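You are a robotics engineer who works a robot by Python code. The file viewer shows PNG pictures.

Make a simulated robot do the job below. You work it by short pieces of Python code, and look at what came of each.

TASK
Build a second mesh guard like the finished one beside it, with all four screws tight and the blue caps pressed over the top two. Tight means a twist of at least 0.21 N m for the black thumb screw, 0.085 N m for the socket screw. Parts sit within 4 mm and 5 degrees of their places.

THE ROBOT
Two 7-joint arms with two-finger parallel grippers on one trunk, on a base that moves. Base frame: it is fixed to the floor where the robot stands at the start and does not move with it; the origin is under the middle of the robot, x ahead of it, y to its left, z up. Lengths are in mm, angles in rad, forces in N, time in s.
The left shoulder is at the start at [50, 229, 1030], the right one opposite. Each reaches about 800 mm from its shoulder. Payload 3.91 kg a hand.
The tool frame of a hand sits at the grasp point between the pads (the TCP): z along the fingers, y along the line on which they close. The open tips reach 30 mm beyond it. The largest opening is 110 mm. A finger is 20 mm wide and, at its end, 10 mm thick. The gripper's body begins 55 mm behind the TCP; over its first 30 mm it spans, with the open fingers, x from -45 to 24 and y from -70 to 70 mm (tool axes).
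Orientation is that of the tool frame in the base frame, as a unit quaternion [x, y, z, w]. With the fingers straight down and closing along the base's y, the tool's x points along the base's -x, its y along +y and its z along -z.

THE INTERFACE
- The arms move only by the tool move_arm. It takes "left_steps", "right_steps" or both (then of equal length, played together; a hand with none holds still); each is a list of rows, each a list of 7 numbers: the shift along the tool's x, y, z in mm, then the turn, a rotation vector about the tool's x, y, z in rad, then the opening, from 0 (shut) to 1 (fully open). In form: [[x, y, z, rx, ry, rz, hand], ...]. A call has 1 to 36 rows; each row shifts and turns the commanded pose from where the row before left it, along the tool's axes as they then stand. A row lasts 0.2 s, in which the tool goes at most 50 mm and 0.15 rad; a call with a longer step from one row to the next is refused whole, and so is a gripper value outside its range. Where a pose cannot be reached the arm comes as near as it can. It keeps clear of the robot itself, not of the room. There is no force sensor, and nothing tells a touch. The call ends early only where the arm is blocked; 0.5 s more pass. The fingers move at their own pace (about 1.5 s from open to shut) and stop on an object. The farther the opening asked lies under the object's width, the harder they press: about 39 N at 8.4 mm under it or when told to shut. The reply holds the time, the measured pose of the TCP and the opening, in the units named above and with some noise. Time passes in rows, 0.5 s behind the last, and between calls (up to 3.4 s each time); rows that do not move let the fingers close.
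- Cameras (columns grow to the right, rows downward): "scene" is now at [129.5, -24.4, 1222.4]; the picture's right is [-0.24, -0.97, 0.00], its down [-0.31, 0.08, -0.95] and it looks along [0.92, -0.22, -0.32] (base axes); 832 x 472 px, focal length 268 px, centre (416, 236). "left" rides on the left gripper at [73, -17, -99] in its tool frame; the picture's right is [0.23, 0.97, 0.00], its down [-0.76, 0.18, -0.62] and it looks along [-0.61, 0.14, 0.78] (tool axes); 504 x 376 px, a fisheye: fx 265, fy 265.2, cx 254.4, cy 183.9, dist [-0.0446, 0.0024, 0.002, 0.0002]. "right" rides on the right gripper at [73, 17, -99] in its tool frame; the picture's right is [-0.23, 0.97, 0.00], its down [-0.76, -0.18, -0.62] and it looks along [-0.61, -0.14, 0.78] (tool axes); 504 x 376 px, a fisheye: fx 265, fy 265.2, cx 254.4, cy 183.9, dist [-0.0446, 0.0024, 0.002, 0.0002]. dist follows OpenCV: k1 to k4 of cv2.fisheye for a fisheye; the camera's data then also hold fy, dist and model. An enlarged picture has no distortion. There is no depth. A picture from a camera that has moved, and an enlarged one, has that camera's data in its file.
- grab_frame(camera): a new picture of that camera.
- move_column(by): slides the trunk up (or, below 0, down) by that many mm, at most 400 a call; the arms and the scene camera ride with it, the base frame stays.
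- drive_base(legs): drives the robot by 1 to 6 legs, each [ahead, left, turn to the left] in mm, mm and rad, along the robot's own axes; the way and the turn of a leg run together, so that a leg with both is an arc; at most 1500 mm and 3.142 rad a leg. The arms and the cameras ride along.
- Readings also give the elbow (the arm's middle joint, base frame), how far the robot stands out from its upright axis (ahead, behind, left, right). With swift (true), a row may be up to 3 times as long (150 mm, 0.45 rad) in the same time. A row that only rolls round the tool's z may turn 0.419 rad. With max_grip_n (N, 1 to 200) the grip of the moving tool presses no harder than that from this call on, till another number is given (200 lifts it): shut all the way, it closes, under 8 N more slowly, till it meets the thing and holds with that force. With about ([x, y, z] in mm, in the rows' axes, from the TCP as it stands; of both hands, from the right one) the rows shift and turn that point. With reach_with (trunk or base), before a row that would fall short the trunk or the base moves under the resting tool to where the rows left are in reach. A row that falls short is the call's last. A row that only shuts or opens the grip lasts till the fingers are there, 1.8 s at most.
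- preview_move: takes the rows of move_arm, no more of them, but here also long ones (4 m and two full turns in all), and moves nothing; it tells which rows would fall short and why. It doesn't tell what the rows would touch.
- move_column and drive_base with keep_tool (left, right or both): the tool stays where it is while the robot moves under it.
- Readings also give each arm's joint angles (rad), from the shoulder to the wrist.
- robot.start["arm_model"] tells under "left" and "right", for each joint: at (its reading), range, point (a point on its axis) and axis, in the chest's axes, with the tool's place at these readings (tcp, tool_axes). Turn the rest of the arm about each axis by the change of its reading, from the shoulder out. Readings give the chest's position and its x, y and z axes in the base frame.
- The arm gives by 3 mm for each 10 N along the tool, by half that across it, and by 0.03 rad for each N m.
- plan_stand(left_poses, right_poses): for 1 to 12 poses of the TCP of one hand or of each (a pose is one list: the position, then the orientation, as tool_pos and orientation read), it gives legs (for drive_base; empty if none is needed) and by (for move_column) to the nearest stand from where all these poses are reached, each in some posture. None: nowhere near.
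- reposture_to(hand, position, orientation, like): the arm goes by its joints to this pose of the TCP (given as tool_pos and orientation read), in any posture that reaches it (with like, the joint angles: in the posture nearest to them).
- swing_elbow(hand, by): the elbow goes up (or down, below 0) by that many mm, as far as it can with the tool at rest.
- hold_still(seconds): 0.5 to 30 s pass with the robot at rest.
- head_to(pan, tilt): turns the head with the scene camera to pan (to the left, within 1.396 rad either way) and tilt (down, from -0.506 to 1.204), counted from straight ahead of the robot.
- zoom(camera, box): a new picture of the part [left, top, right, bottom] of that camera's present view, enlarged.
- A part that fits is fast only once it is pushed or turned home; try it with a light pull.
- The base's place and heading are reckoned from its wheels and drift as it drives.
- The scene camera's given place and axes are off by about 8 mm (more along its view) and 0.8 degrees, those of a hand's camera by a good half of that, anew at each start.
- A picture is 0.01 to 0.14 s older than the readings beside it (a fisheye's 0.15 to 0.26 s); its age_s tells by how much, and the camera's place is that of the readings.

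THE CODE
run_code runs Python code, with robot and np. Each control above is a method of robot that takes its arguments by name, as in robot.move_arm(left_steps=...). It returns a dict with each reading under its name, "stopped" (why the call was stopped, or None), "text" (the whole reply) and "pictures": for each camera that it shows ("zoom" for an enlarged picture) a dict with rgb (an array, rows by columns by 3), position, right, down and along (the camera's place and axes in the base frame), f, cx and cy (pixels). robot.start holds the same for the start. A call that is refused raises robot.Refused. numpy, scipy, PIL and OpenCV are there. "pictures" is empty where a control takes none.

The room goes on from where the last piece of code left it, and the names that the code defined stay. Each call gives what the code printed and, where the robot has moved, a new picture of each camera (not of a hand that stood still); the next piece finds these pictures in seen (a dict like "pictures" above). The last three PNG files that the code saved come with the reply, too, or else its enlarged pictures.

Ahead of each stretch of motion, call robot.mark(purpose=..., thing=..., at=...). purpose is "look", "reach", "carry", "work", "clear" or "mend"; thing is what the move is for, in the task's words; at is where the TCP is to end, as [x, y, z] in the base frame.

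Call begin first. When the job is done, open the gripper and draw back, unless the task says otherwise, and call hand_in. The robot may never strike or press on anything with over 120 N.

Request:
begin()

```text
The code runs in /workdir/runs/start0.
time_s: 0.0
left_tool_pos: [443.9, 28.9, 1092.8]
left_orientation: [0.0, 1.0, 0.0, 0.001]
left_finger_gap: 110.3
left_joint angles: [1.958, 0.211, -1.288, 1.307, -1.271, 2.004, -1.925]
left_elbow: [333.1, 274.2, 1151.7]
right_tool_pos: [361.5, -317.3, 1137.2]
right_orientation: [0.0, 1.0, 0.0, 0.0]
right_finger_gap: 110.0
right_joint angles: [-0.155, 2.33, 0.621, 1.672, -0.761, 1.792, -2.635]
right_elbow: [99.7, -447.6, 1246.9]
trunk travel left (down, up): [-250.0, 253.0]
robot x, y, heading: [-1.0, -0.5, -0.003]
stands out: [489.0, 295.0, 344.0, 520.0]
chest position: [0.0, -0.1, 1029.5]
chest axes: [[1.0, 0.0, 0.0], [0.0, 1.0, 0.0], [0.0, 0.0, 1.0]]
head pan, tilt: [-0.239, 0.33]
at 0 s; pictures: scene, right, left
```

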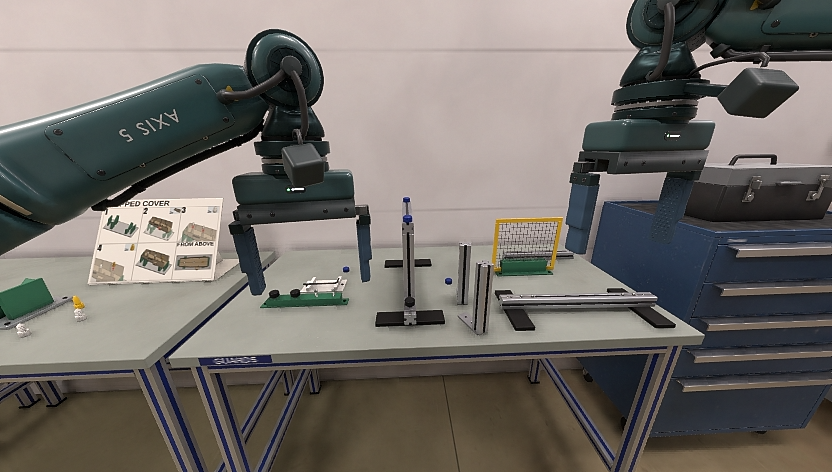

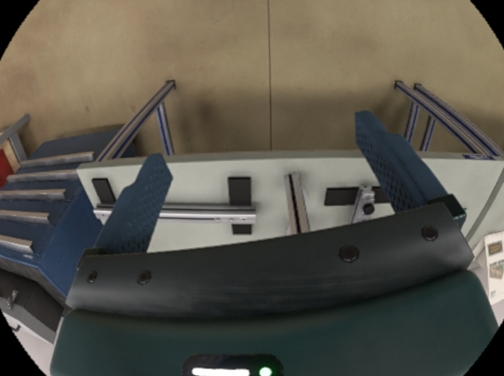

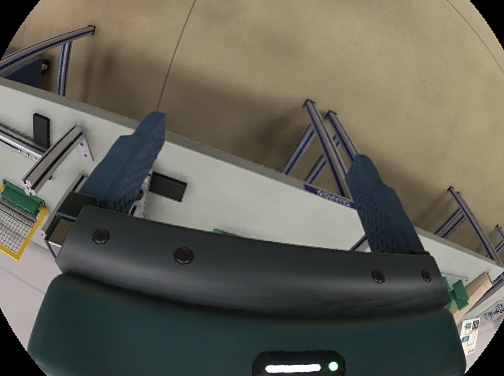

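```python
import numpy as np, json
from PIL import Image
print(robot.start.keys())
for k,v in robot.start.items():
    if k not in ('pictures',): print(k, v)
for k,v in robot.start['pictures'].items():
    print(k, {a:b for a,b in v.items() if a!='rgb'})
def save(p,name):
    Image.fromarray(p['rgb']).save(name)
z1=robot.zoom(camera='scene',box=[250,240,390,320])
print(z1['text'])
z2=robot.zoom(camera='scene',box=[350,185,530,340])
z3=robot.zoom(camera='scene',box=[470,200,690,340])
```

```text
dict_keys(['stopped', 'text', 'time_s', 'left_tool_pos', 'left_orientation', 'left_finger_gap', 'left_joint angles', 'left_elbow', 'right_tool_pos', 'right_orientation', 'right_finger_gap', 'right_joint angles', 'right_elbow', 'trunk travel left (down, up)', 'robot x, y, heading', 'stands out', 'chest position', 'chest axes', 'head pan, tilt', 'pictures', 'arm_model'])
stopped None
text time_s: 0.0
left_tool_pos: [443.9, 28.9, 1092.8]
left_orientation: [0.0, 1.0, 0.0, 0.001]
left_finger_gap: 110.3
left_joint angles: [1.958, 0.211, -1.288, 1.307, -1.271, 2.004, -1.925]
left_elbow: [333.1, 274.2, 1151.7]
right_tool_pos: [361.5, -317.3, 1137.2]
right_orientation: [0.0, 1.0, 0.0, 0.0]
right_finger_gap: 110.0
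right_joint angles: [-0.155, 2.33, 0.621, 1.672, -0.761, 1.792, -2.635]
right_elbow: [99.7, -447.6, 1246.9]
trunk travel left (down, up): [-250.0, 253.0]
robot x, y, heading: [-1.0, -0.5, -0.003]
stands out: [489.0, 295.0, 344.0, 520.0]
chest position: [0.0, -0.1, 1029.5]
chest axes: [[1.0, 0.0, 0.0], [0.0, 1.0, 0.0], [0.0, 0.0, 1.0]]
head pan, tilt: [-0.239, 0.33]
time_s 0.0
left_tool_pos [443.9, 28.9, 1092.8]
left_orientation [0.0, 1.0, 0.0, 0.001]
left_finger_gap 110.3
left_joint angles [1.958, 0.211, -1.288, 1.307, -1.271, 2.004, -1.925]
left_elbow [333.1, 274.2, 1151.7]
right_tool_pos [361.5, -317.3, 1137.2]
right_orientation [0.0, 1.0, 0.0, 0.0]
right_finger_gap 110.0
right_joint angles [-0.155, 2.33, 0.621, 1.672, -0.761, 1.792, -2.635]
right_elbow [99.7, -447.6, 1246.9]
trunk travel left (down, up) [-250.0, 253.0]
robot x, y, heading [-1.0, -0.5, -0.003]
stands out [489.0, 295.0, 344.0, 520.0]
chest position [0.0, -0.1, 1029.5]
chest axes [[1.0, 0.0, 0.0], [0.0, 1.0, 0.0], [0.0, 0.0, 1.0]]
head pan, tilt [-0.239, 0.33]
arm_model {'left': {'at': [1.95808, 0.21118, -1.28753, 1.30673, -1.2699, 2.00364, -1.92457], 'range': [[-1.15192, 2.96706], [-0.40143, 2.56563], [-2.56563, 2.56563], [0.03491, 2.51327], [-2.86234, 2.86234], [-2.00713, 2.00713], [-3.00197, 3.00197]], 'point': [[50.0, 164.6, 0.0], [50.0, 229.0, 0.0], [134.2, 248.5, 34.3], [332.3, 275.2, 121.1], [379.5, 202.4, 166.8], [443.7, 28.7, 252.4], [443.7, 28.7, 197.4]], 'axis': [[0.0, -1.0, 0.0], [-0.3776, 0.0, 0.926], [-0.9054, -0.2097, -0.3692], [0.4168, -0.2733, -0.8669], [-0.3145, 0.8515, -0.4196], [0.9381, 0.3464, -0.0001], [0.0001, 0.0001, 1.0]], 'slides': [False, False, False, False, False, False, False], 'tcp': [443.7, 28.7, 62.4], 'tool_axes': [[-1.0, 0.0, 0.0001], [0.0, 1.0, -0.0001], [-0.0001, -0.0001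, -1.0]]}, 'right': {'at': [-0.15551, 2.32984, 0.62116, 1.6722, -0.76149, 1.79315, -2.63632], 'range': [[-1.15192, 2.96706], [-0.40143, 2.56563], [-2.56563, 2.56563], [0.03491, 2.51327], [-2.86234, 2.86234], [-2.00713, 2.00713], [-3.00197, 3.00197]], 'point': [[50.0, -164.6, 0.0], [50.0, -229.0, 0.0], [59.9, -296.5, 63.2], [100.4, -445.9, 216.6], [186.2, -414.2, 251.9], [360.3, -317.9, 297.0], [360.4, -317.9, 242.0]], 'axis': [[0.0, -1.0, 0.0], [-0.9879, 0.0, 0.1549], [0.1066, -0.7255, 0.68], [-0.4836, 0.5597, 0.6729], [0.8535, 0.472, 0.2208], [-0.4839, 0.8751, 0.0], [0.0003, 0.0001, -1.0]], 'slides': [False, False, False, False, False, False, False], 'tcp': [360.4, -317.9, 107.0], 'tool_axes': [[-1.0, 0.0002, -0.0003], [0.0002, 1.0, 0.0001], [0.0003, 0.0001, -1.0]]}}
scene {'position': array([ 129.5,  -24.4, 1222.4]), 'right': array([-0.2363, -0.9717,  0.    ]), 'down': array([-0.3147,  0.0765, -0.9461]), 'along': array([ 0.9193, -0.2235, -0.3239]), 'f': 267.7, 'cx': 416.0, 'cy': 236.0, 'age_s': 0.025}
right {'position': array([ 287.9, -301.3, 1235.7]), 'right': array([ 2.265e-01,  9.740e-01, -5.000e-04]), 'down': array([ 0.7615, -0.1768,  0.6236]), 'along': array([ 0.6073, -0.1416, -0.7817]), 'f': 265.0, 'cx': 254.4, 'cy': 183.9, 'fy': 265.2, 'dist': array([-0.0446,  0.0024,  0.002 ,  0.0002]), 'model': 'fisheye', 'age_s': 0.237}
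left {'position': array([ 369.8,   12.1, 1191.6]), 'right': array([-2.272e-01,  9.738e-01,  9.000e-04]), 'down': array([0.7617, 0.1772, 0.6232]), 'along': array([ 0.6068,  0.1423, -0.782 ]), 'f': 265.0, 'cx': 254.4, 'cy': 183.9, 'fy': 265.2, 'dist': array([-0.0446,  0.0024,  0.002 ,  0.0002]), 'model': 'fisheye', 'age_s': 0.234}
5.90 times; it has an f, cx and cy of its own
at 0 s; pictures: 002_zoom.png, 003_zoom.png, 004_zoom.png
```

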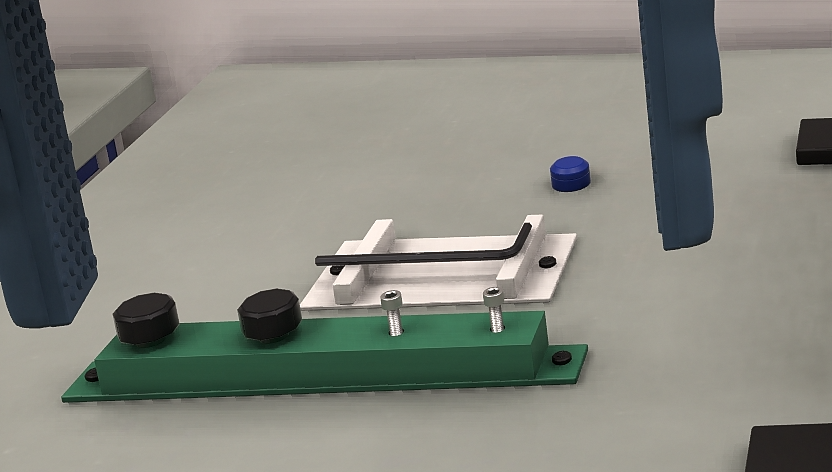

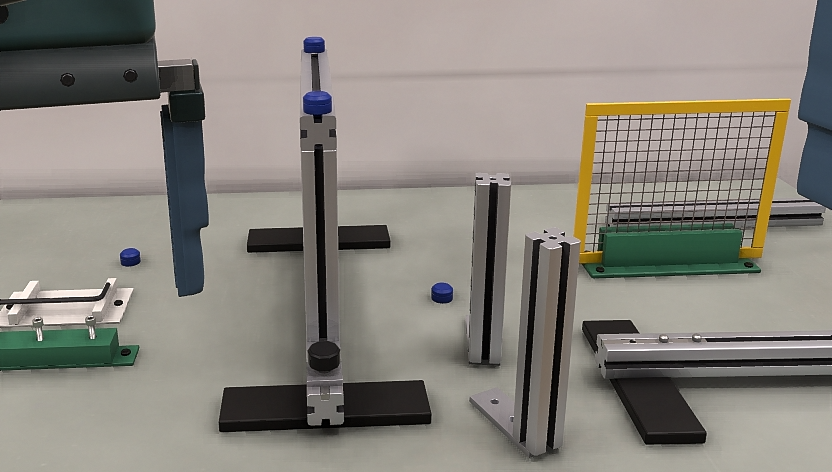

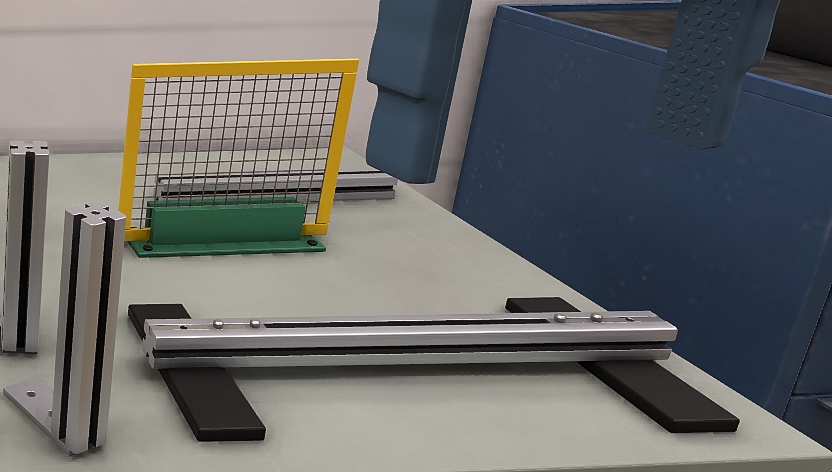

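```python
z1=robot.zoom(camera='scene',box=[370,255,510,340])
z2=robot.zoom(camera='scene',box=[350,185,490,265])
z3=robot.zoom(camera='scene',box=[480,270,620,340])
```

```text
at 0 s; pictures: 005_zoom.png, 006_zoom.png, 007_zoom.png
```

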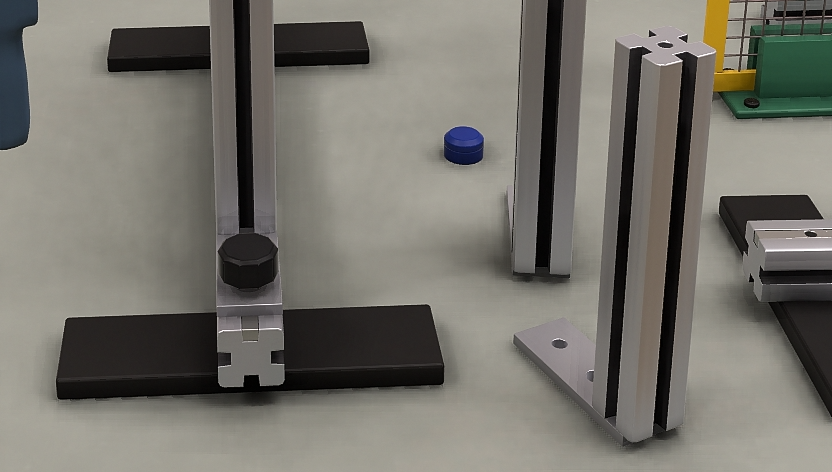

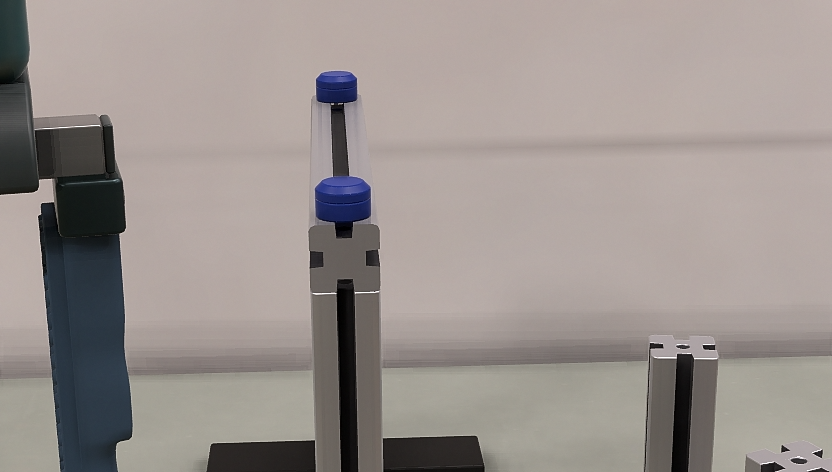

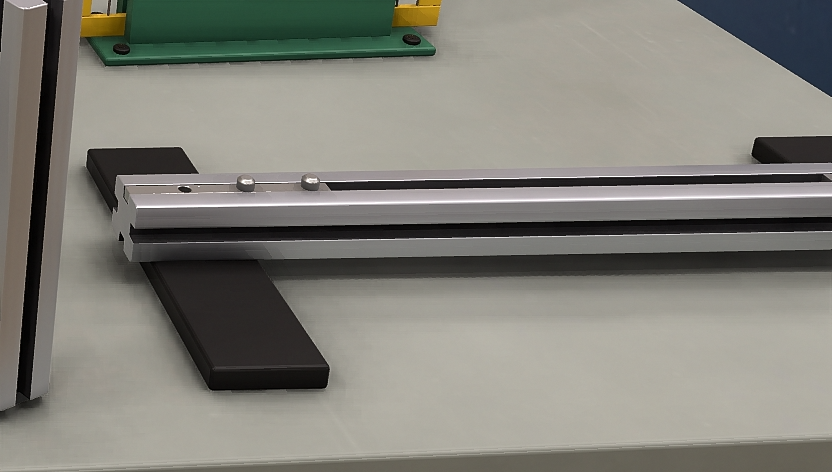

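```python
z1=robot.zoom(camera='right',box=[160,160,280,245])
z2=robot.zoom(camera='right',box=[270,155,400,245])
z3=robot.zoom(camera='left',box=[0,100,190,260])
```

```text
at 0 s; pictures: 008_zoom.png, 009_zoom.png, 010_zoom.png
```

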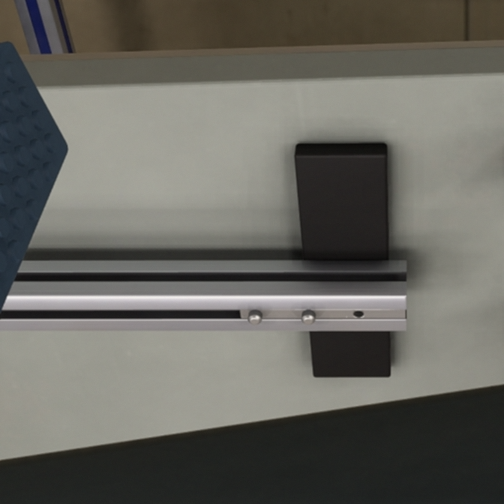

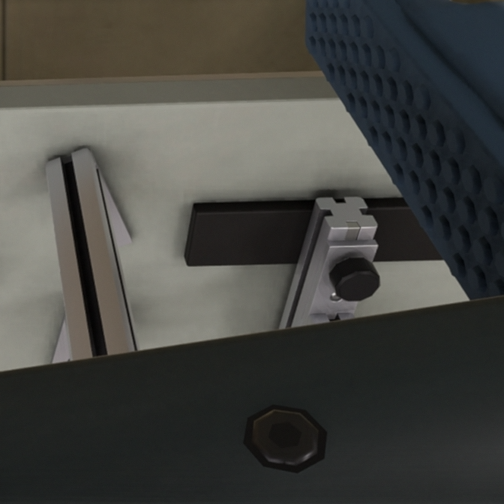

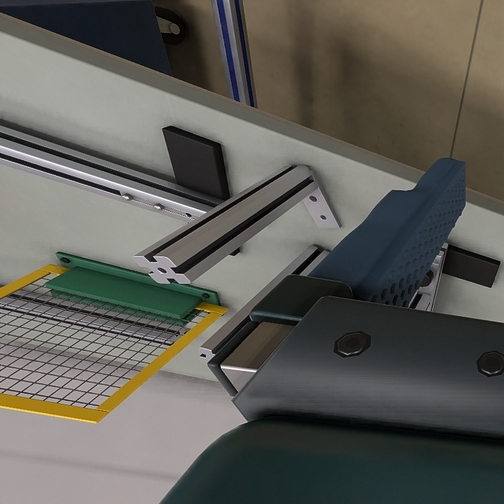

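```python
import cv2, os, glob
from scipy.spatial.transform import Rotation as Rot
np.set_printoptions(precision=2,suppress=True,linewidth=160)
print(os.listdir('.'))
def Z(cam,box):
    r=robot.zoom(camera=cam,box=[int(b) for b in box]); return r['pictures']['zoom']
def ray(p,uv):
    u,v=uv
    if p.get('model')=='fisheye':
        K=np.array([[p['f'],0,p['cx']],[0,p['fy'],p['cy']],[0,0,1]])
        n=cv2.fisheye.undistortPoints(np.array([[[u,v]]],float),K,np.array(p['dist'],float))[0,0]
    else:
        n=np.array([(u-p['cx'])/p['f'],(v-p['cy'])/p.get('fy',p['f'])])
    d=np.array(p['along'])+n[0]*np.array(p['right'])+n[1]*np.array(p['down'])
    return np.array(p['position'],float), d/np.linalg.norm(d)
def onz(p,uv,z):
    o,d=ray(p,uv); return o+d*(z-o[2])/d[2]
def proj(p,X):
    X=np.atleast_2d(np.array(X,float))-np.array(p['position'])
    c=np.stack([X@p['right'],X@p['down'],X@p['along']],1)
    if p.get('model')=='fisheye':
        r=np.hypot(c[:,0],c[:,1]); th=np.arctan2(r,c[:,2]); k=p['dist']
        td=th*(1+k[0]*th**2+k[1]*th**4+k[2]*th**6+k[3]*th**8)
        s=td/np.maximum(r,1e-9)
        return np.stack([p['cx']+p['f']*c[:,0]*s,p['cy']+p['fy']*c[:,1]*s],1).squeeze()
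    return np.stack([p['cx']+p['f']*c[:,0]/c[:,2],p['cy']+p.get('fy',p['f'])*c[:,1]/c[:,2]],1).squeeze()
def tri(*obs):
    A=np.zeros((3,3));b=np.zeros(3);rs=[]
    for p,uv in obs:
        o,d=ray(p,uv);M=np.eye(3)-np.outer(d,d);A+=M;b+=M@o;rs.append((o,M))
    X=np.linalg.solve(A,b)
    return X,[round(float(np.linalg.norm(M@(X-o))),2) for o,M in rs]
s5=Z('scene',[370,255,510,340]); s7=Z('scene',[480,270,620,340]); s6=Z('scene',[350,185,490,265])
r8=Z('right',[160,160,280,245]); r9=Z('right',[270,155,400,245]); l10=Z('left',[0,100,190,260])
print({a:b for a,b in r8.items() if a!='rgb'}, r8['rgb'].shape)
print({a:b for a,b in s7.items() if a!='rgb'}, s7['rgb'].shape)
print('hole',tri((s7,(185,189)),(r8,(358,314)),(l10,(189,215))))
print('pinA',tri((s7,(246,183)),(r8,(308,317)),(l10,(159,206))))
print('pinB',tri((s7,(311,181)),(r8,(255,317)),(l10,(127,196))))
print('foot corner top',tri((s7,(328,367)),(r8,(296,155)),(l10,(163,132))))
print('post top',tri((s5,(666,45)),(l10,(162,271))))
print('post plate hole',tri((s5,(559,343)),(l10,(323,218))))
print('thumb',tri((s5,(248,247)),(r9,(357,283))))
```

```text
['now.json', '.link', '.new', '.mark', '.shown', 'printed.txt', 'pics']
{'position': array([ 287.9, -301.3, 1235.7]), 'right': array([ 0.23,  0.97, -0.  ]), 'down': array([ 0.76, -0.18,  0.62]), 'along': array([ 0.61, -0.14, -0.78]), 'f': 1046.8, 'cx': 400.1, 'cy': 171.9, 'age_s': 0.237} (504, 504, 3)
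{'position': array([ 129.5,  -24.4, 1222.4]), 'right': array([-0.24, -0.97,  0.  ]), 'down': array([-0.31,  0.08, -0.95]), 'along': array([ 0.92, -0.22, -0.32]), 'f': 1590.9, 'cx': -380.3, 'cy': -174.1, 'age_s': 0.025} (472, 832, 3)
hole (array([ 702.14, -426.62,  818.43]), [9.47, 5.36, 6.61])
pinA (array([ 694.76, -453.73,  821.31]), [9.42, 5.5, 7.15])
pinB (array([ 687.3 , -482.73,  822.2 ]), [9.59, 5.46, 7.27])
foot corner top (array([ 609.42, -438.9 ,  786.58]), [10.26, 5.02, 5.91])
post top (array([ 657.28, -320.68,  951.03]), [3.62, 3.62])
post plate hole (array([ 717.67, -307.82,  758.87]), [5.59, 5.59])
thumb (array([ 704.99, -146.24,  855.85]), [4.06, 4.06])
at 0 s; pictures: 014_zoom.png, 015_zoom.png, 016_zoom.png
```

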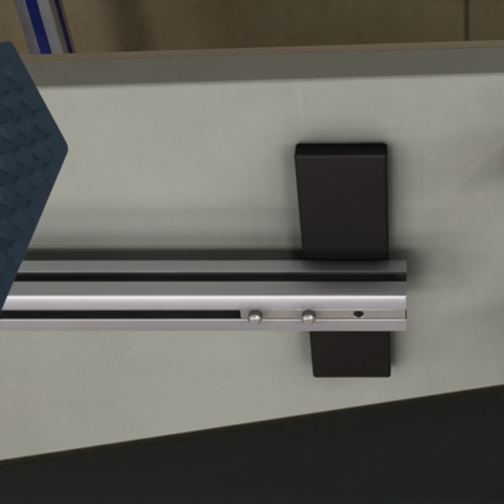

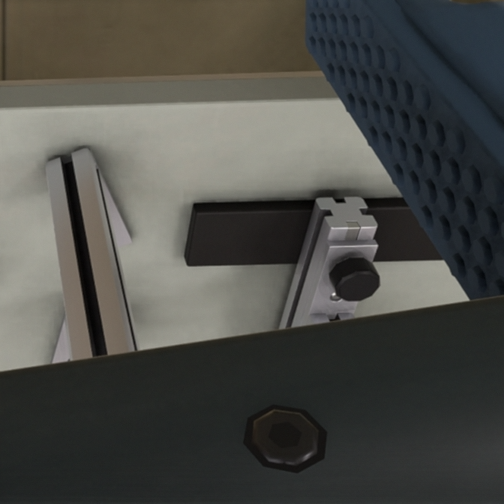

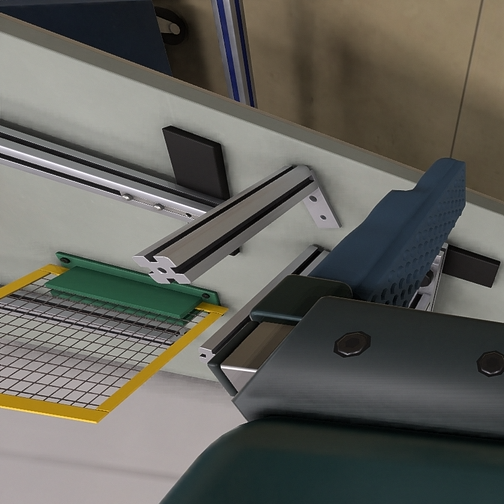

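```python
S0=robot.start['pictures']['scene'];R0=robot.start['pictures']['right'];L0=robot.start['pictures']['left']
for zt in (770,790):
  print(zt)
  for n,uv in dict(tableFL=(170,360),tableFR=(703,335),cap1=(346,271),cap2=(448,283),thumb1=(274,297),thumb2=(295,296),key=(320,286),post1=(481,333),post2=(462,303),meshL=(495,274),meshR=(552,273),barL=(513,257),barR=(574,257),baseL=(501,310),baseR=(655,307),finFront=(410,327),finBack=(408,268)).items():
    print(n,onz(S0,uv,zt))
a=Z('scene',[480,208,580,280])
b=Z('scene',[430,230,510,340])
c=Z('scene',[590,275,690,335])
```

```text
770
tableFL [717.56 394.   770.  ]
tableFR [ 498.51 -854.94  770.  ]
cap1 [1079.53   16.62  770.  ]
cap2 [ 901.16 -325.59  770.  ]
thumb1 [945.38 235.03 770.  ]
thumb2 [936.11 172.15 770.  ]
key [983.73 101.44 770.  ]
post1 [ 636.98 -317.34  770.  ]
post2 [ 774.94 -324.01  770.  ]
meshL [ 924.21 -517.48  770.  ]
meshR [ 881.49 -727.46  770.  ]
barL [1048.79 -671.65  770.  ]
barR [ 987.61 -923.26  770.  ]
baseL [ 714.7 -419.2  770. ]
baseR [ 621.28 -867.09  770.  ]
finFront [ 702.52 -147.55  770.  ]
finBack [1049.58 -216.25  770.  ]
790
tableFL [691.56 375.51 790.  ]
tableFR [ 482.19 -818.22  790.  ]
cap1 [1037.53   14.81  790.  ]
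cap2 [ 867.04 -312.27  790.  ]
thumb1 [909.31 223.56 790.  ]
thumb2 [900.45 163.46 790.  ]
key [945.97  95.88 790.  ]
post1 [ 614.55 -304.39  790.  ]
post2 [ 746.4  -310.76  790.  ]
meshL [ 889.08 -495.68  790.  ]
meshR [ 848.25 -696.38  790.  ]
barL [1008.15 -643.04  790.  ]
barR [ 949.67 -883.52  790.  ]
baseL [ 688.83 -401.74  790.  ]
baseR [ 599.54 -829.84  790.  ]
finFront [ 677.19 -142.1   790.  ]
finBack [1008.9  -207.77  790.  ]
at 0 s; pictures: 017_zoom.png, 018_zoom.png, 019_zoom.png
```

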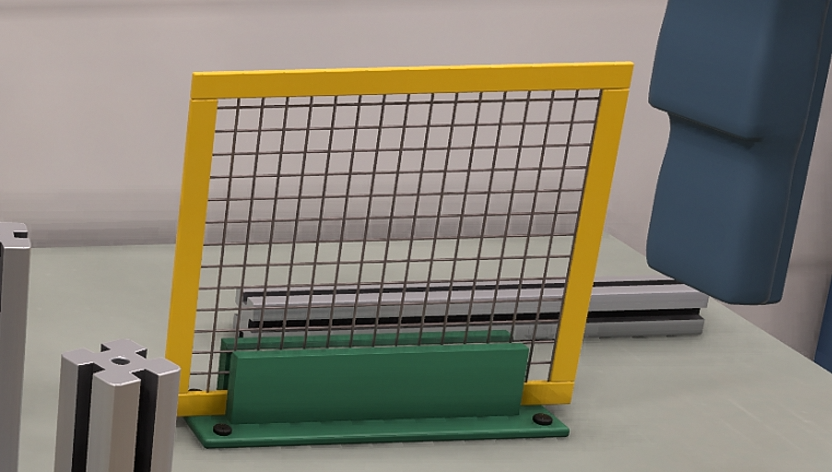

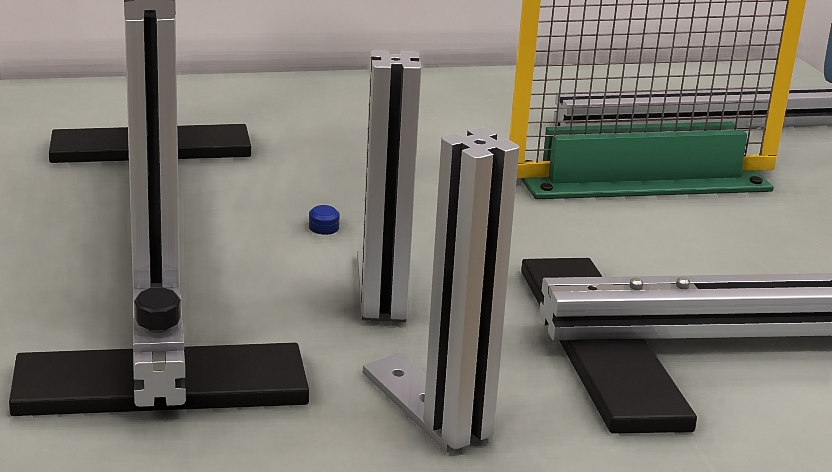

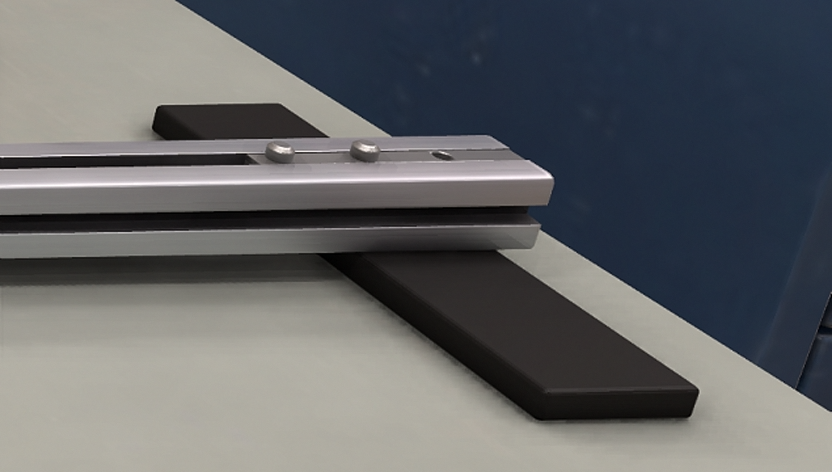

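```python
from scipy.optimize import least_squares
AM=robot.start['arm_model']
def fk(h,q,allp=False):
    m=AM[h];R=np.eye(3);t=np.zeros(3);pts=[]
    for i in range(7):
        a=np.array(m['axis'][i]);a=a/np.linalg.norm(a);p=np.array(m['point'][i])
        pts.append(R@p+t)
        Ri=Rot.from_rotvec(a*(q[i]-m['at'][i])).as_matrix()
        t=R@(p-Ri@p)+t;R=R@Ri
    P=R@np.array(m['tcp'])+t;Q=R@np.array(m['tool_axes']).T
    return (P,Q,pts) if allp else (P,Q)
for h in('left','right'):
    P,Q,pts=fk(h,np.zeros(7),True);print(h,P,'\n',Q,'\n',np.array(pts))
for zt in (780,):
    print('plate holes',onz(s5,(559,343),zt+4),onz(s5,(592,376),zt+4))
    print('plate corners',onz(s5,(513,338),zt+4),onz(s5,(563,318),zt+4))
    print('post bottom',onz(s5,(628,440),zt+4),onz(s5,(684,425),zt+4))
    print('rail L',onz(s7,(185,189),zt+40),onz(s7,(246,188),zt+40),onz(s7,(311,186),zt+40))
    print('rail R',onz(c,(443,155),zt+40),onz(c,(366,158),zt+40),onz(c,(280,159),zt+40))
    print('rail end', onz(s7,(116,175),zt+40),onz(s7,(135,203),zt+40), onz(c,(553,176),zt+40))
    for zz in (940,950,960):print('post top',[onz(s5,p,zz) for p in ((666,45),(616,38),(668,27),(716,50),(660,63))])
f1=Z('scene',[215,200,385,305]); f2=Z('scene',[545,140,725,265]); f3=Z('scene',[75,190,235,295])
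```

```text
left [  49.94  229.05 -800.01] 
 [[-1. -0. -0.]
 [-0.  1.  0.]
 [ 0.  0. -1.]] 
 [[  50.    164.6     0.  ]
 [  50.    229.      0.  ]
 [  49.96  229.01  -92.99]
 [  69.96  229.   -309.99]
 [  49.98  229.06 -405.99]
 [  49.94  229.03 -610.01]
 [  49.94  229.02 -665.01]]
right [  49.85 -229.01 -800.  ] 
 [[-1.  0.  0.]
 [ 0.  1. -0.]
 [-0. -0. -1.]] 
 [[  50.   -164.6     0.  ]
 [  50.   -229.      0.  ]
 [  49.99 -228.96  -93.  ]
 [  69.99 -228.99 -310.  ]
 [  50.01 -229.01 -405.99]
 [  49.96 -229.04 -610.  ]
 [  49.89 -229.   -665.  ]]
plate holes [ 691.   -298.53  784.  ] [ 663.79 -303.22  784.  ]
plate corners [ 700.01 -278.41  784.  ] [ 709.5  -308.77  784.  ]
post bottom [ 618.77 -299.52  784.  ] [ 622.04 -328.26  784.  ]
rail L [ 698.63 -435.36  820.  ] [ 692.64 -463.65  820.  ] [ 686.97 -494.39  820.  ]
rail R [ 621.41 -806.1   820.  ] [ 626.35 -777.2   820.  ] [ 633.1  -746.59  820.  ]
rail end [ 717.4 -410.4  820. ] [ 693.41 -406.21  820.  ] [ 601.31 -829.66  820.  ]
post top [array([ 685.65, -338.17,  940.  ]), array([ 698.03, -319.55,  940.  ]), array([ 703.68, -348.52,  940.  ]), array([ 675.45, -357.46,  940.  ]), array([ 669.01, -326.65,  940.  ])]
post top [array([ 665.96, -327.06,  950.  ]), array([ 677.9, -309.1,  950. ]), array([ 683.35, -337.04,  950.  ]), array([ 656.12, -345.67,  950.  ]), array([ 649.9 , -315.95,  950.  ])]
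post top [array([ 646.27, -315.94,  960.  ]), array([ 657.77, -298.65,  960.  ]), array([ 663.01, -325.56,  960.  ]), array([ 636.79, -333.87,  960.  ]), array([ 630.8 , -305.25,  960.  ])]
at 0 s; pictures: 020_zoom.png, 021_zoom.png, 022_zoom.png
```

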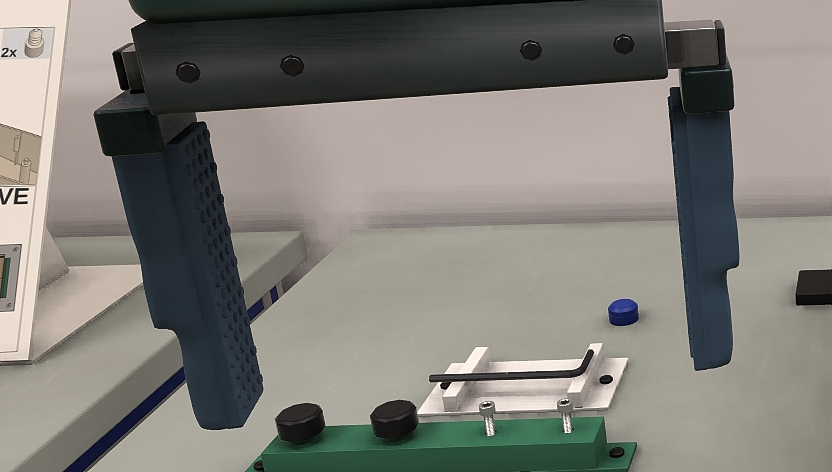

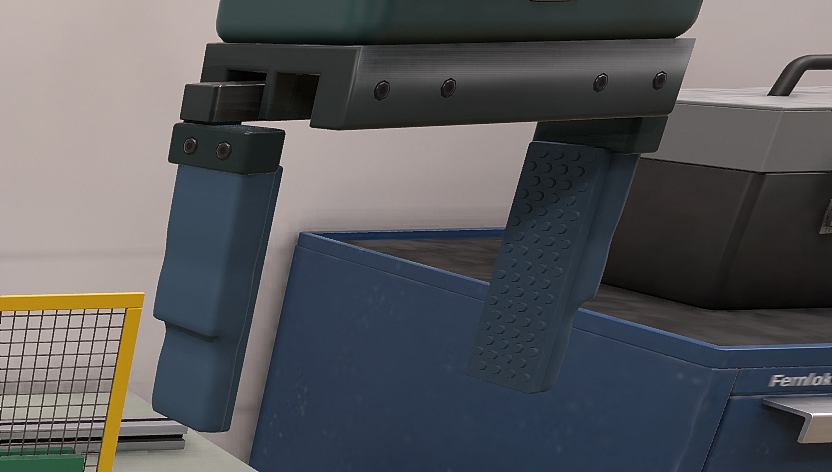

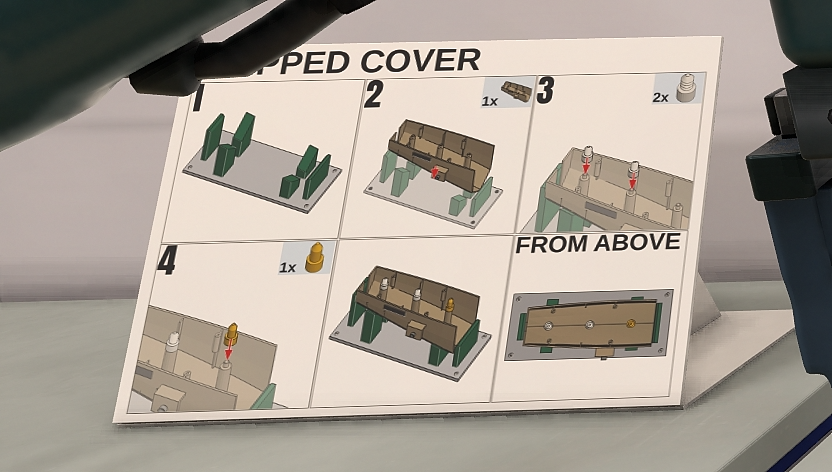

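```python
robot.mark(purpose='look',thing='bench and floor before the base',at=[443.9,28.9,1092.8])
r=robot.head_to(pan=-0.24,tilt=0.8)
print(r['text'])
S1=robot.grab_frame(camera='scene')['pictures']['scene']
print({a:b for a,b in S1.items() if a!='rgb'})
```

```text
time_s: 1.3
left_tool_pos: [443.9, 28.9, 1092.8]
left_orientation: [0.0, 1.0, 0.0, 0.001]
left_finger_gap: 110.3
left_joint angles: [1.958, 0.211, -1.288, 1.307, -1.271, 2.004, -1.925]
left_elbow: [333.1, 274.2, 1151.7]
right_tool_pos: [361.5, -317.3, 1137.2]
right_orientation: [0.0, 1.0, 0.0, 0.0]
right_finger_gap: 110.0
right_joint angles: [-0.155, 2.33, 0.621, 1.672, -0.761, 1.792, -2.635]
right_elbow: [99.7, -447.6, 1246.9]
trunk travel left (down, up): [-250.0, 253.0]
robot x, y, heading: [-1.0, -0.5, -0.003]
stands out: [489.0, 295.0, 344.0, 520.0]
chest position: [0.0, -0.1, 1029.5]
chest axes: [[1.0, 0.0, 0.0], [0.0, 1.0, 0.0], [0.0, 0.0, 1.0]]
head pan, tilt: [-0.239, 0.798]
{'position': array([ 114.8,  -20.9, 1176.8]), 'right': array([-0.24, -0.97,  0.  ]), 'down': array([-0.7 ,  0.17, -0.7 ]), 'along': array([ 0.68, -0.17, -0.72]), 'f': 267.7, 'cx': 416.0, 'cy': 236.0, 'age_s': 0.039}
at 1 s; pictures: scene
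```

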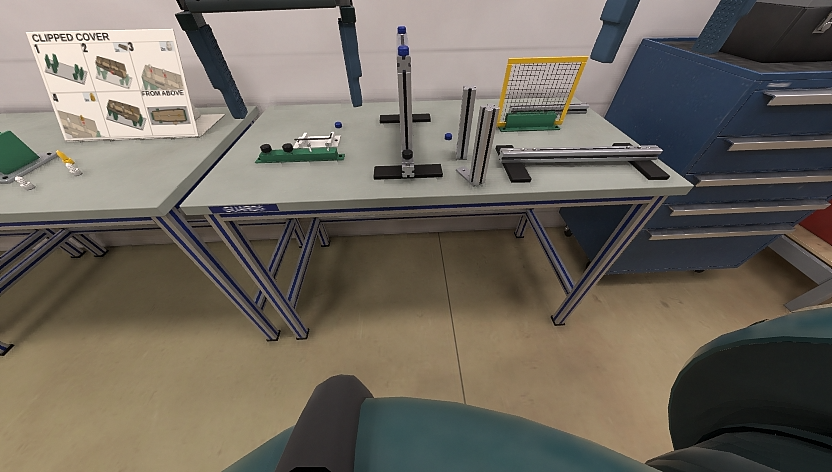

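```python
TH=-0.19
def uv(X,th=None):
    th=TH if th is None else th
    X=np.array(X,float);return np.array([X[0]*np.cos(th)+X[1]*np.sin(th),-X[0]*np.sin(th)+X[1]*np.cos(th),X[2]])
for n,p,z in (('legL',(302,337),0),('legR',(558,323),0),('legBL',(326,245),0),('legBR',(519,237),0),('other leg',(272,340),0),('cab bottom FL',(590,272),80),('cab wheel',(698,271),0),('tabFL',(181,207),785),('tabFR',(693,186),785),('tabBL',(262,106),785),('tabBR',(575,96),785)):
    X=onz(S1,p,z);print(n,X,uv(X))
for zz in (950,1000,1050):
  print(zz,'cab top FL',uv(onz(S0,(718,232),zz)),'BL',uv(onz(S0,(604,202),zz)))
print('cab bottom',uv(onz(S0,(649,437),80)))
a1=Z('scene',[440,95,580,190]);a2=Z('scene',[560,20,832,290]);a3=Z('scene',[250,110,360,172])
```

```text
legL [736.5  354.25   0.  ] [656.35 486.97   0.  ]
legR [ 522.92 -802.15    0.  ] [ 665.   -688.96    0.  ]
legBL [1285.    244.56    0.  ] [1215.69  482.84    0.  ]
legBR [1072.97 -903.67    0.  ] [1224.32 -684.77    0.  ]
other leg [753.97 483.36   0.  ] [649.11 617.05   0.  ]
cab bottom FL [  698.74 -1069.88    80.  ] [ 888.22 -918.66   80.  ]
cab wheel [  607.65 -1722.55     0.  ] [  922.03 -1576.79     0.  ]
tabFL [703.82 388.6  785.  ] [617.76 514.53 785.  ]
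tabFR [ 491.85 -826.11  785.  ] [ 639.02 -718.35  785.  ]
tabBL [1314.57  302.69  785.  ] [1233.75  545.51  785.  ]
tabBR [1122.92 -950.75  785.  ] [1282.27 -721.57  785.  ]
950 cab top FL [  918.87 -1030.94   950.  ] BL [ 1404.57 -1001.35   950.  ]
1000 cab top FL [ 774.39 -841.62 1000.  ] BL [1170.94 -817.46 1000.  ]
1050 cab top FL [ 629.92 -652.29 1050.  ] BL [ 937.32 -633.56 1050.  ]
cab bottom [ 860.6 -997.4   80. ]
at 1 s; pictures: 026_zoom.png, 027_zoom.png, 028_zoom.png
```

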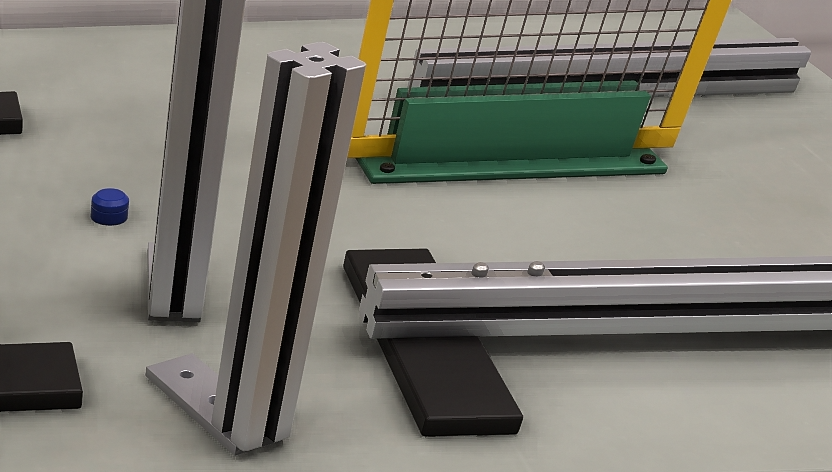

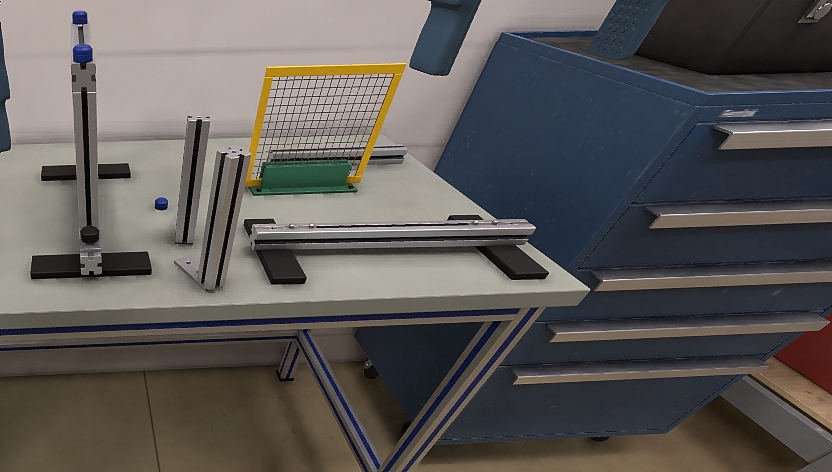

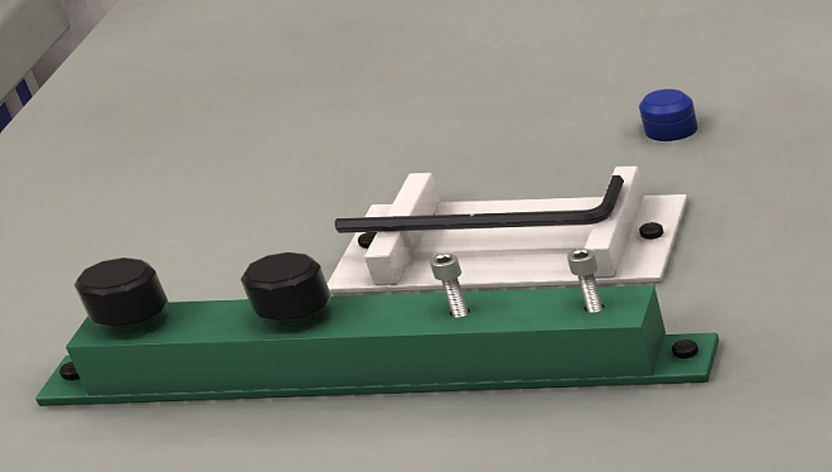

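```python
def toolR(az,tilt=0.0):
    # az: azimuth of tool x (camera side); tilt>0: fingers point toward the az direction (camera on top)
    x=np.array([np.cos(az),np.sin(az),0]);z=np.array([0,0,-1.]);y=np.cross(z,x)
    xt=x*np.cos(tilt)+np.array([0,0,1.])*np.sin(tilt); zt=z*np.cos(tilt)+x*np.sin(tilt)
    return np.stack([xt,y,zt],1)
def ik(h,P,Q,q0,w=0.5):
    lim=np.array(AM[h]['range']);q0=np.clip(q0,lim[:,0]+0.051,lim[:,1]-0.051)
    def f(q):
        p,R=fk(h,q);return np.r_[p-P,200*Rot.from_matrix(R@Q.T).as_rotvec(),w*(q-q0)]
    s=least_squares(f,q0,bounds=(lim[:,0]+0.05,lim[:,1]-0.05),max_nfev=60)
    return s.x,np.linalg.norm(s.fun[:6])
D=np.pi/180
TH=-0.18
print(uv((698.6,-435.4,820)),uv((621.4,-806,820)),uv((634,-311,0)),uv((765,-320,0)))
def chain(h,poses,ch,q0):
    q=np.array(q0);out=[]
    for P,Q in poses:
        q,e=ik(h,np.array(P)-ch,Q,q);out.append((e,q.copy(),fk(h,q,True)[2][3]+ch))
    return out
for zc in (1100,1200):
  for vv in (-400,-480):
    ch=np.array([335,vv,zc])
    print('chest',ch)
    for h,P,azs,q0 in (('left',(765,-305,840),np.arange(-15,-166,-25),[0.8,0.8,-0.8,1.3,0,0.8,0]),('right',(755,-680,840),np.arange(15,166,25),[0.8,0.8,0.8,1.3,0,0.8,0])):
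        for q7 in (-2.5,2.5):
            q0[6]=q7
            o=chain(h,[(P,toolR(a*D,45*D)) for a in azs],ch,q0)
            print(h,q7,[round(e[0],1) for e in o],o[0][1],o[-1][1])
```

```text
[ 765.26 -303.3   820.  ] [ 755.66 -681.73  820.  ] [ 679.44 -192.47    0.  ] [ 809.93 -177.87    0.  ]
chest [ 335 -400 1100]
left -2.5 [np.float64(0.0), np.float64(0.0), np.float64(0.0), np.float64(0.0), np.float64(0.0), np.float64(0.0), np.float64(0.0)] [ 0.65  0.67 -1.09  2.26  0.25 -1.43 -2.13] [ 1.74  0.2  -2.39  1.15 -0.4   1.5  -2.4 ]
left 2.5 [np.float64(0.0), np.float64(0.0), np.float64(0.0), np.float64(0.0), np.float64(0.0), np.float64(0.0), np.float64(0.0)] [-0.05 -0.27 -0.25  2.26 -0.18 -1.47  2.95] [ 1.16  0.35 -1.25  1.15  1.84 -1.96  1.13]
right -2.5 [np.float64(0.1), np.float64(0.0), np.float64(0.0), np.float64(0.0), np.float64(0.0), np.float64(0.0), np.float64(0.0)] [-0.1   0.33  0.19  2.31 -2.6   1.44 -0.13] [ 1.3   0.77 -1.52  1.22 -1.18  1.96 -2.36]
right 2.5 [np.float64(0.0), np.float64(0.0), np.float64(0.0), np.float64(0.0), np.float64(0.0), np.float64(0.0), np.float64(0.0)] [-0.08  0.26  0.22  2.31  0.52 -1.48  2.95] [ 1.3   0.76 -1.52  1.22  1.96 -1.96  0.78]
chest [ 335 -480 1100]
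left -2.5 [np.float64(0.0), np.float64(0.0), np.float64(19.0), np.float64(77.3), np.float64(0.0), np.float64(0.0), np.float64(0.0)] [ 0.66  1.   -1.07  2.32  0.38 -1.19 -2.12] [ 1.77  0.36 -2.45  1.2  -0.46  1.54 -2.51]
left 2.5 [np.float64(0.0), np.float64(0.0), np.float64(0.0), np.float64(0.0), np.float64(0.0), np.float64(0.0), np.float64(0.0)] [-0.02 -0.05 -0.05  2.32  0.11 -1.53  2.95] [ 1.21  0.54 -1.35  1.2   1.91 -1.96  1.  ]
right -2.5 [np.float64(0.0), np.float64(0.0), np.float64(0.0), np.float64(0.0), np.float64(0.0), np.float64(0.0), np.float64(0.0)] [-0.02  0.43 -0.18  2.35 -2.81  1.42  0.21] [ 1.2   0.62 -1.36  1.27 -1.22  1.96 -2.16]
right 2.5 [np.float64(0.0), np.float64(0.0), np.float64(0.0), np.float64(0.0), np.float64(0.0), np.float64(0.0), np.float64(0.0)] [-0.05  0.02  0.01  2.35  0.21 -1.53  2.95] [ 1.2   0.62 -1.36  1.27  1.92 -1.96  0.98]
chest [ 335 -400 1200]
left -2.5 [np.float64(0.0), np.float64(0.0), np.float64(0.0), np.float64(0.0), np.float64(0.0), np.float64(0.0), np.float64(0.0)] [ 0.36  0.6  -1.02  2.05  0.02 -1.17 -2.22] [ 1.52  0.08 -2.52  0.9  -0.34  1.44 -2.55]
left 2.5 [np.float64(0.0), np.float64(0.0), np.float64(0.0), np.float64(0.0), np.float64(0.0), np.float64(0.0), np.float64(0.0)] [-0.2  -0.21 -0.21  2.05 -0.12 -1.11  2.95] [ 0.94  0.21 -1.06  0.9   1.48 -1.96  0.92]
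right -2.5 [np.float64(0.0), np.float64(0.0), np.float64(0.0), np.float64(0.0), np.float64(0.0), np.float64(0.0), np.float64(0.0)] [-0.2   0.07  0.26  2.09 -2.67  1.2  -0.46] [ 0.98  0.62 -1.22  1.   -1.51  1.96 -2.51]
right 2.5 [np.float64(0.0), np.float64(0.0), np.float64(0.0), np.float64(0.0), np.float64(0.0), np.float64(0.0), np.float64(0.0)] [-0.25  0.34  0.1   2.09  0.5  -1.07  2.95] [ 0.98  0.62 -1.22  1.    1.63 -1.96  0.63]
chest [ 335 -480 1200]
left -2.5 [np.float64(0.0), np.float64(0.0), np.float64(0.0), np.float64(0.0), np.float64(0.0), np.float64(0.0), np.float64(0.0)] [ 0.37  0.89 -1.02  2.1   0.13 -0.98 -2.15] [ 1.54  0.26 -2.52  0.97 -0.44  1.46 -2.64]
left 2.5 [np.float64(0.0), np.float64(0.0), np.float64(0.0), np.float64(0.0), np.float64(0.0), np.float64(0.0), np.float64(0.0)] [-0.19  0.02 -0.08  2.1   0.14 -1.14  2.95] [ 0.96  0.4  -1.14  0.97  1.57 -1.96  0.82]
right -2.5 [np.float64(10.0), np.float64(0.0), np.float64(0.0), np.float64(0.0), np.float64(0.0), np.float64(0.0), np.float64(0.0)] [-0.19  0.36 -0.16  2.12 -2.81  1.07  0.05] [ 0.94  0.48 -1.14  1.05 -1.55  1.96 -2.33]
right 2.5 [np.float64(0.0), np.float64(0.0), np.float64(0.0), np.float64(0.0), np.float64(0.0), np.float64(0.0), np.float64(0.0)] [-0.22  0.09 -0.03  2.13  0.23 -1.13  2.95] [ 0.94  0.48 -1.14  1.05  1.59 -1.96  0.81]
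at 1 s; pictures: none, as the robot has not moved
```

```python
ST={}
def upd(r):
    for k,v in r.items():
        if k not in('pictures','text'): ST[k]=v
    return r
upd(robot.start)
def xy(U):
    u,v=U[0],U[1]
    return np.array([u*np.cos(TH)-v*np.sin(TH),u*np.sin(TH)+v*np.cos(TH)]+list(U[2:]))
def leg_to(x,y,hd):
    x0,y0,h0=ST['robot x, y, heading']
    d=np.array([x-x0,y-y0]);c,s=np.cos(h0),np.sin(h0);d=np.array([c*d[0]+s*d[1],-s*d[0]+c*d[1]]);t=hd-h0
    if abs(t)>1e-6:
        V=np.array([[np.sin(t),-(1-np.cos(t))],[1-np.cos(t),np.sin(t)]])/t;d=np.linalg.solve(V,d)
    return [float(d[0]),float(d[1]),float(t)]
T=xy([350,-330]);lg=leg_to(T[0],T[1],TH);print(T,lg)
robot.mark(purpose='reach',thing='posts',at=[735,-390,1093])
r=upd(robot.drive_base(legs=[lg]));print(r['text'])
S2=robot.grab_frame(camera='scene')['pictures']['scene']
```

```text
[ 285.27 -387.33] [320.83213204020916, -359.5229515972615, -0.177]
time_s: 5.1
left_tool_pos: [738.0, -435.0, 1092.4]
left_orientation: [0.085, 0.996, 0.001, 0.0]
left_finger_gap: 110.3
left_joint angles: [1.958, 0.211, -1.288, 1.307, -1.269, 2.004, -1.925]
left_elbow: [669.2, -174.5, 1151.0]
right_tool_pos: [598.0, -761.4, 1137.6]
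right_orientation: [0.086, 0.996, 0.0, 0.001]
right_finger_gap: 110.0
right_joint angles: [-0.155, 2.33, 0.621, 1.672, -0.761, 1.792, -2.635]
right_elbow: [317.9, -842.5, 1245.5]
trunk travel left (down, up): [-250.0, 253.0]
robot x, y, heading: [297.9, -388.5, -0.173]
stands out: [488.0, 295.0, 344.0, 520.0]
chest position: [297.2, -387.4, 1029.6]
chest axes: [[0.9855, -0.1698, 0.0002], [0.1698, 0.9855, -0.0004], [-0.0002, 0.0004, 1.0]]
head pan, tilt: [-0.239, 0.798]
at 5 s; pictures: scene, right, left
```

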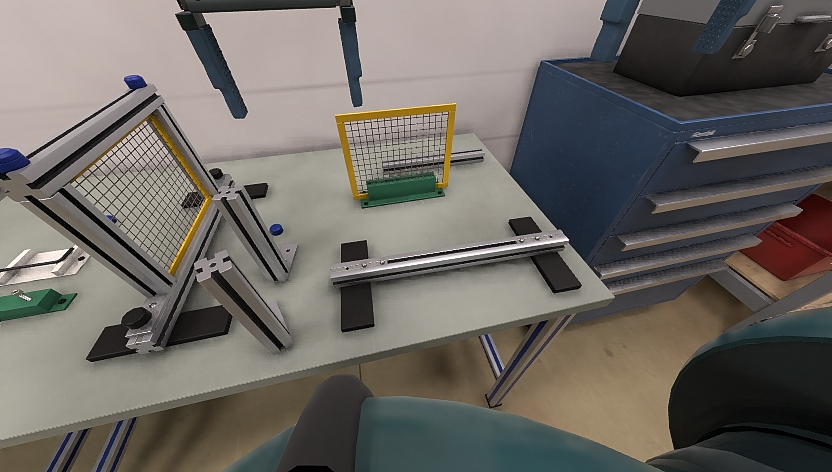

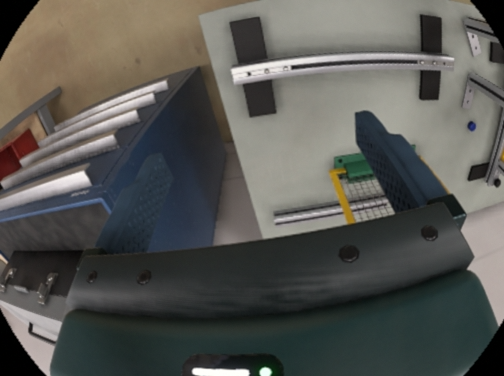

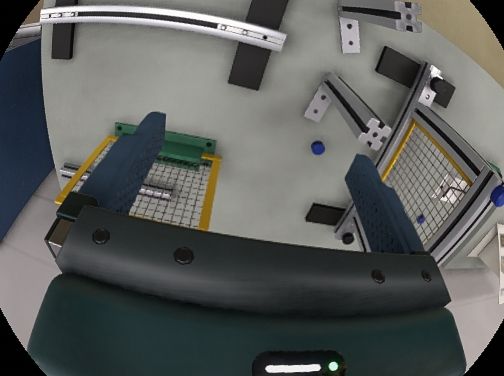

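```python
from PIL import ImageDraw
PICS={}
def Zk(key,cam,box):
    p=dict(Z(cam,box));p['cam']=cam;PICS[key]=p;return p
def Zc(key,cam,c,w=None):
    if cam=='scene': w=w or 139;h=w*472/832;W,H=832,472
    else: w=w or 84;h=w;W,H=504,376
    l=int(np.clip(c[0]-w/2,0,W-w));t=int(np.clip(c[1]-h/2,0,H-h))
    return Zk(key,cam,[l,t,l+int(w),t+int(h)])
def sheet(keys,name,cols=2,marks=None,scale=1):
    ims=[]
    for k in keys:
        im=Image.fromarray(PICS[k]['rgb']).copy()
        if scale!=1: im=im.resize((im.width*scale,im.height*scale),Image.BICUBIC)
        d=ImageDraw.Draw(im)
        for x in range(0,im.width//scale,50): d.line([x*scale,0,x*scale,6],fill='red');d.text((x*scale+2,6),str(x),fill='red')
        for y in range(50,im.height//scale,50): d.line([0,y*scale,6,y*scale],fill='red');d.text((7,y*scale-5),str(y),fill='red')
        d.text((im.width-60,im.height-14),k,fill='yellow')
        if marks and k in marks:
            for m in np.atleast_2d(marks[k]):
                x,y=(m+0.5)*scale;d.line([x-4,y,x+4,y],fill='lime');d.line([x,y-4,x,y+4],fill='lime')
        ims.append(im)
    w=max(i.width for i in ims);h=max(i.height for i in ims);rows=-(-len(ims)//cols)
    S=Image.new('RGB',(w*cols,h*rows))
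    for i,im in enumerate(ims): S.paste(im,((i%cols)*w,(i//cols)*h))
    S.save(name)
Zc('sA','scene',(375,268));Zc('sB','scene',(525,245));Zc('sC','scene',(245,250),170);Zc('sD','scene',(170,320),170)
Zc('lA','left',(250,42));Zc('lB','left',(75,42));Zc('lC','left',(378,42),100);Zc('lD','left',(348,115),100)
Zc('rA','right',(425,62));Zc('rB','right',(265,70));Zc('rC','right',(462,70))
for k in ('sA','sB','sC','lA','lB','lC','lD','rA','rB','rC'):print(k,PICS[k]['rgb'].shape,PICS[k]['f'])
sheet(['sA','sB','sC','sD'],'a.png');sheet(['lA','lB','lC','lD'],'b.png');sheet(['rA','rB','rC'],'c.png')
```

```text
sA (472, 832, 3) 1602.4
sB (472, 832, 3) 1602.4
sC (472, 832, 3) 1310.2
lA (504, 504, 3) 1066.0
lB (504, 504, 3) 297.3
lC (504, 504, 3) 649.8
lD (504, 504, 3) 992.0
rA (504, 504, 3) 589.7
rB (504, 504, 3) 1218.6
rC (504, 504, 3) 278.1
at 5 s; pictures: a.png, b.png, c.png
```

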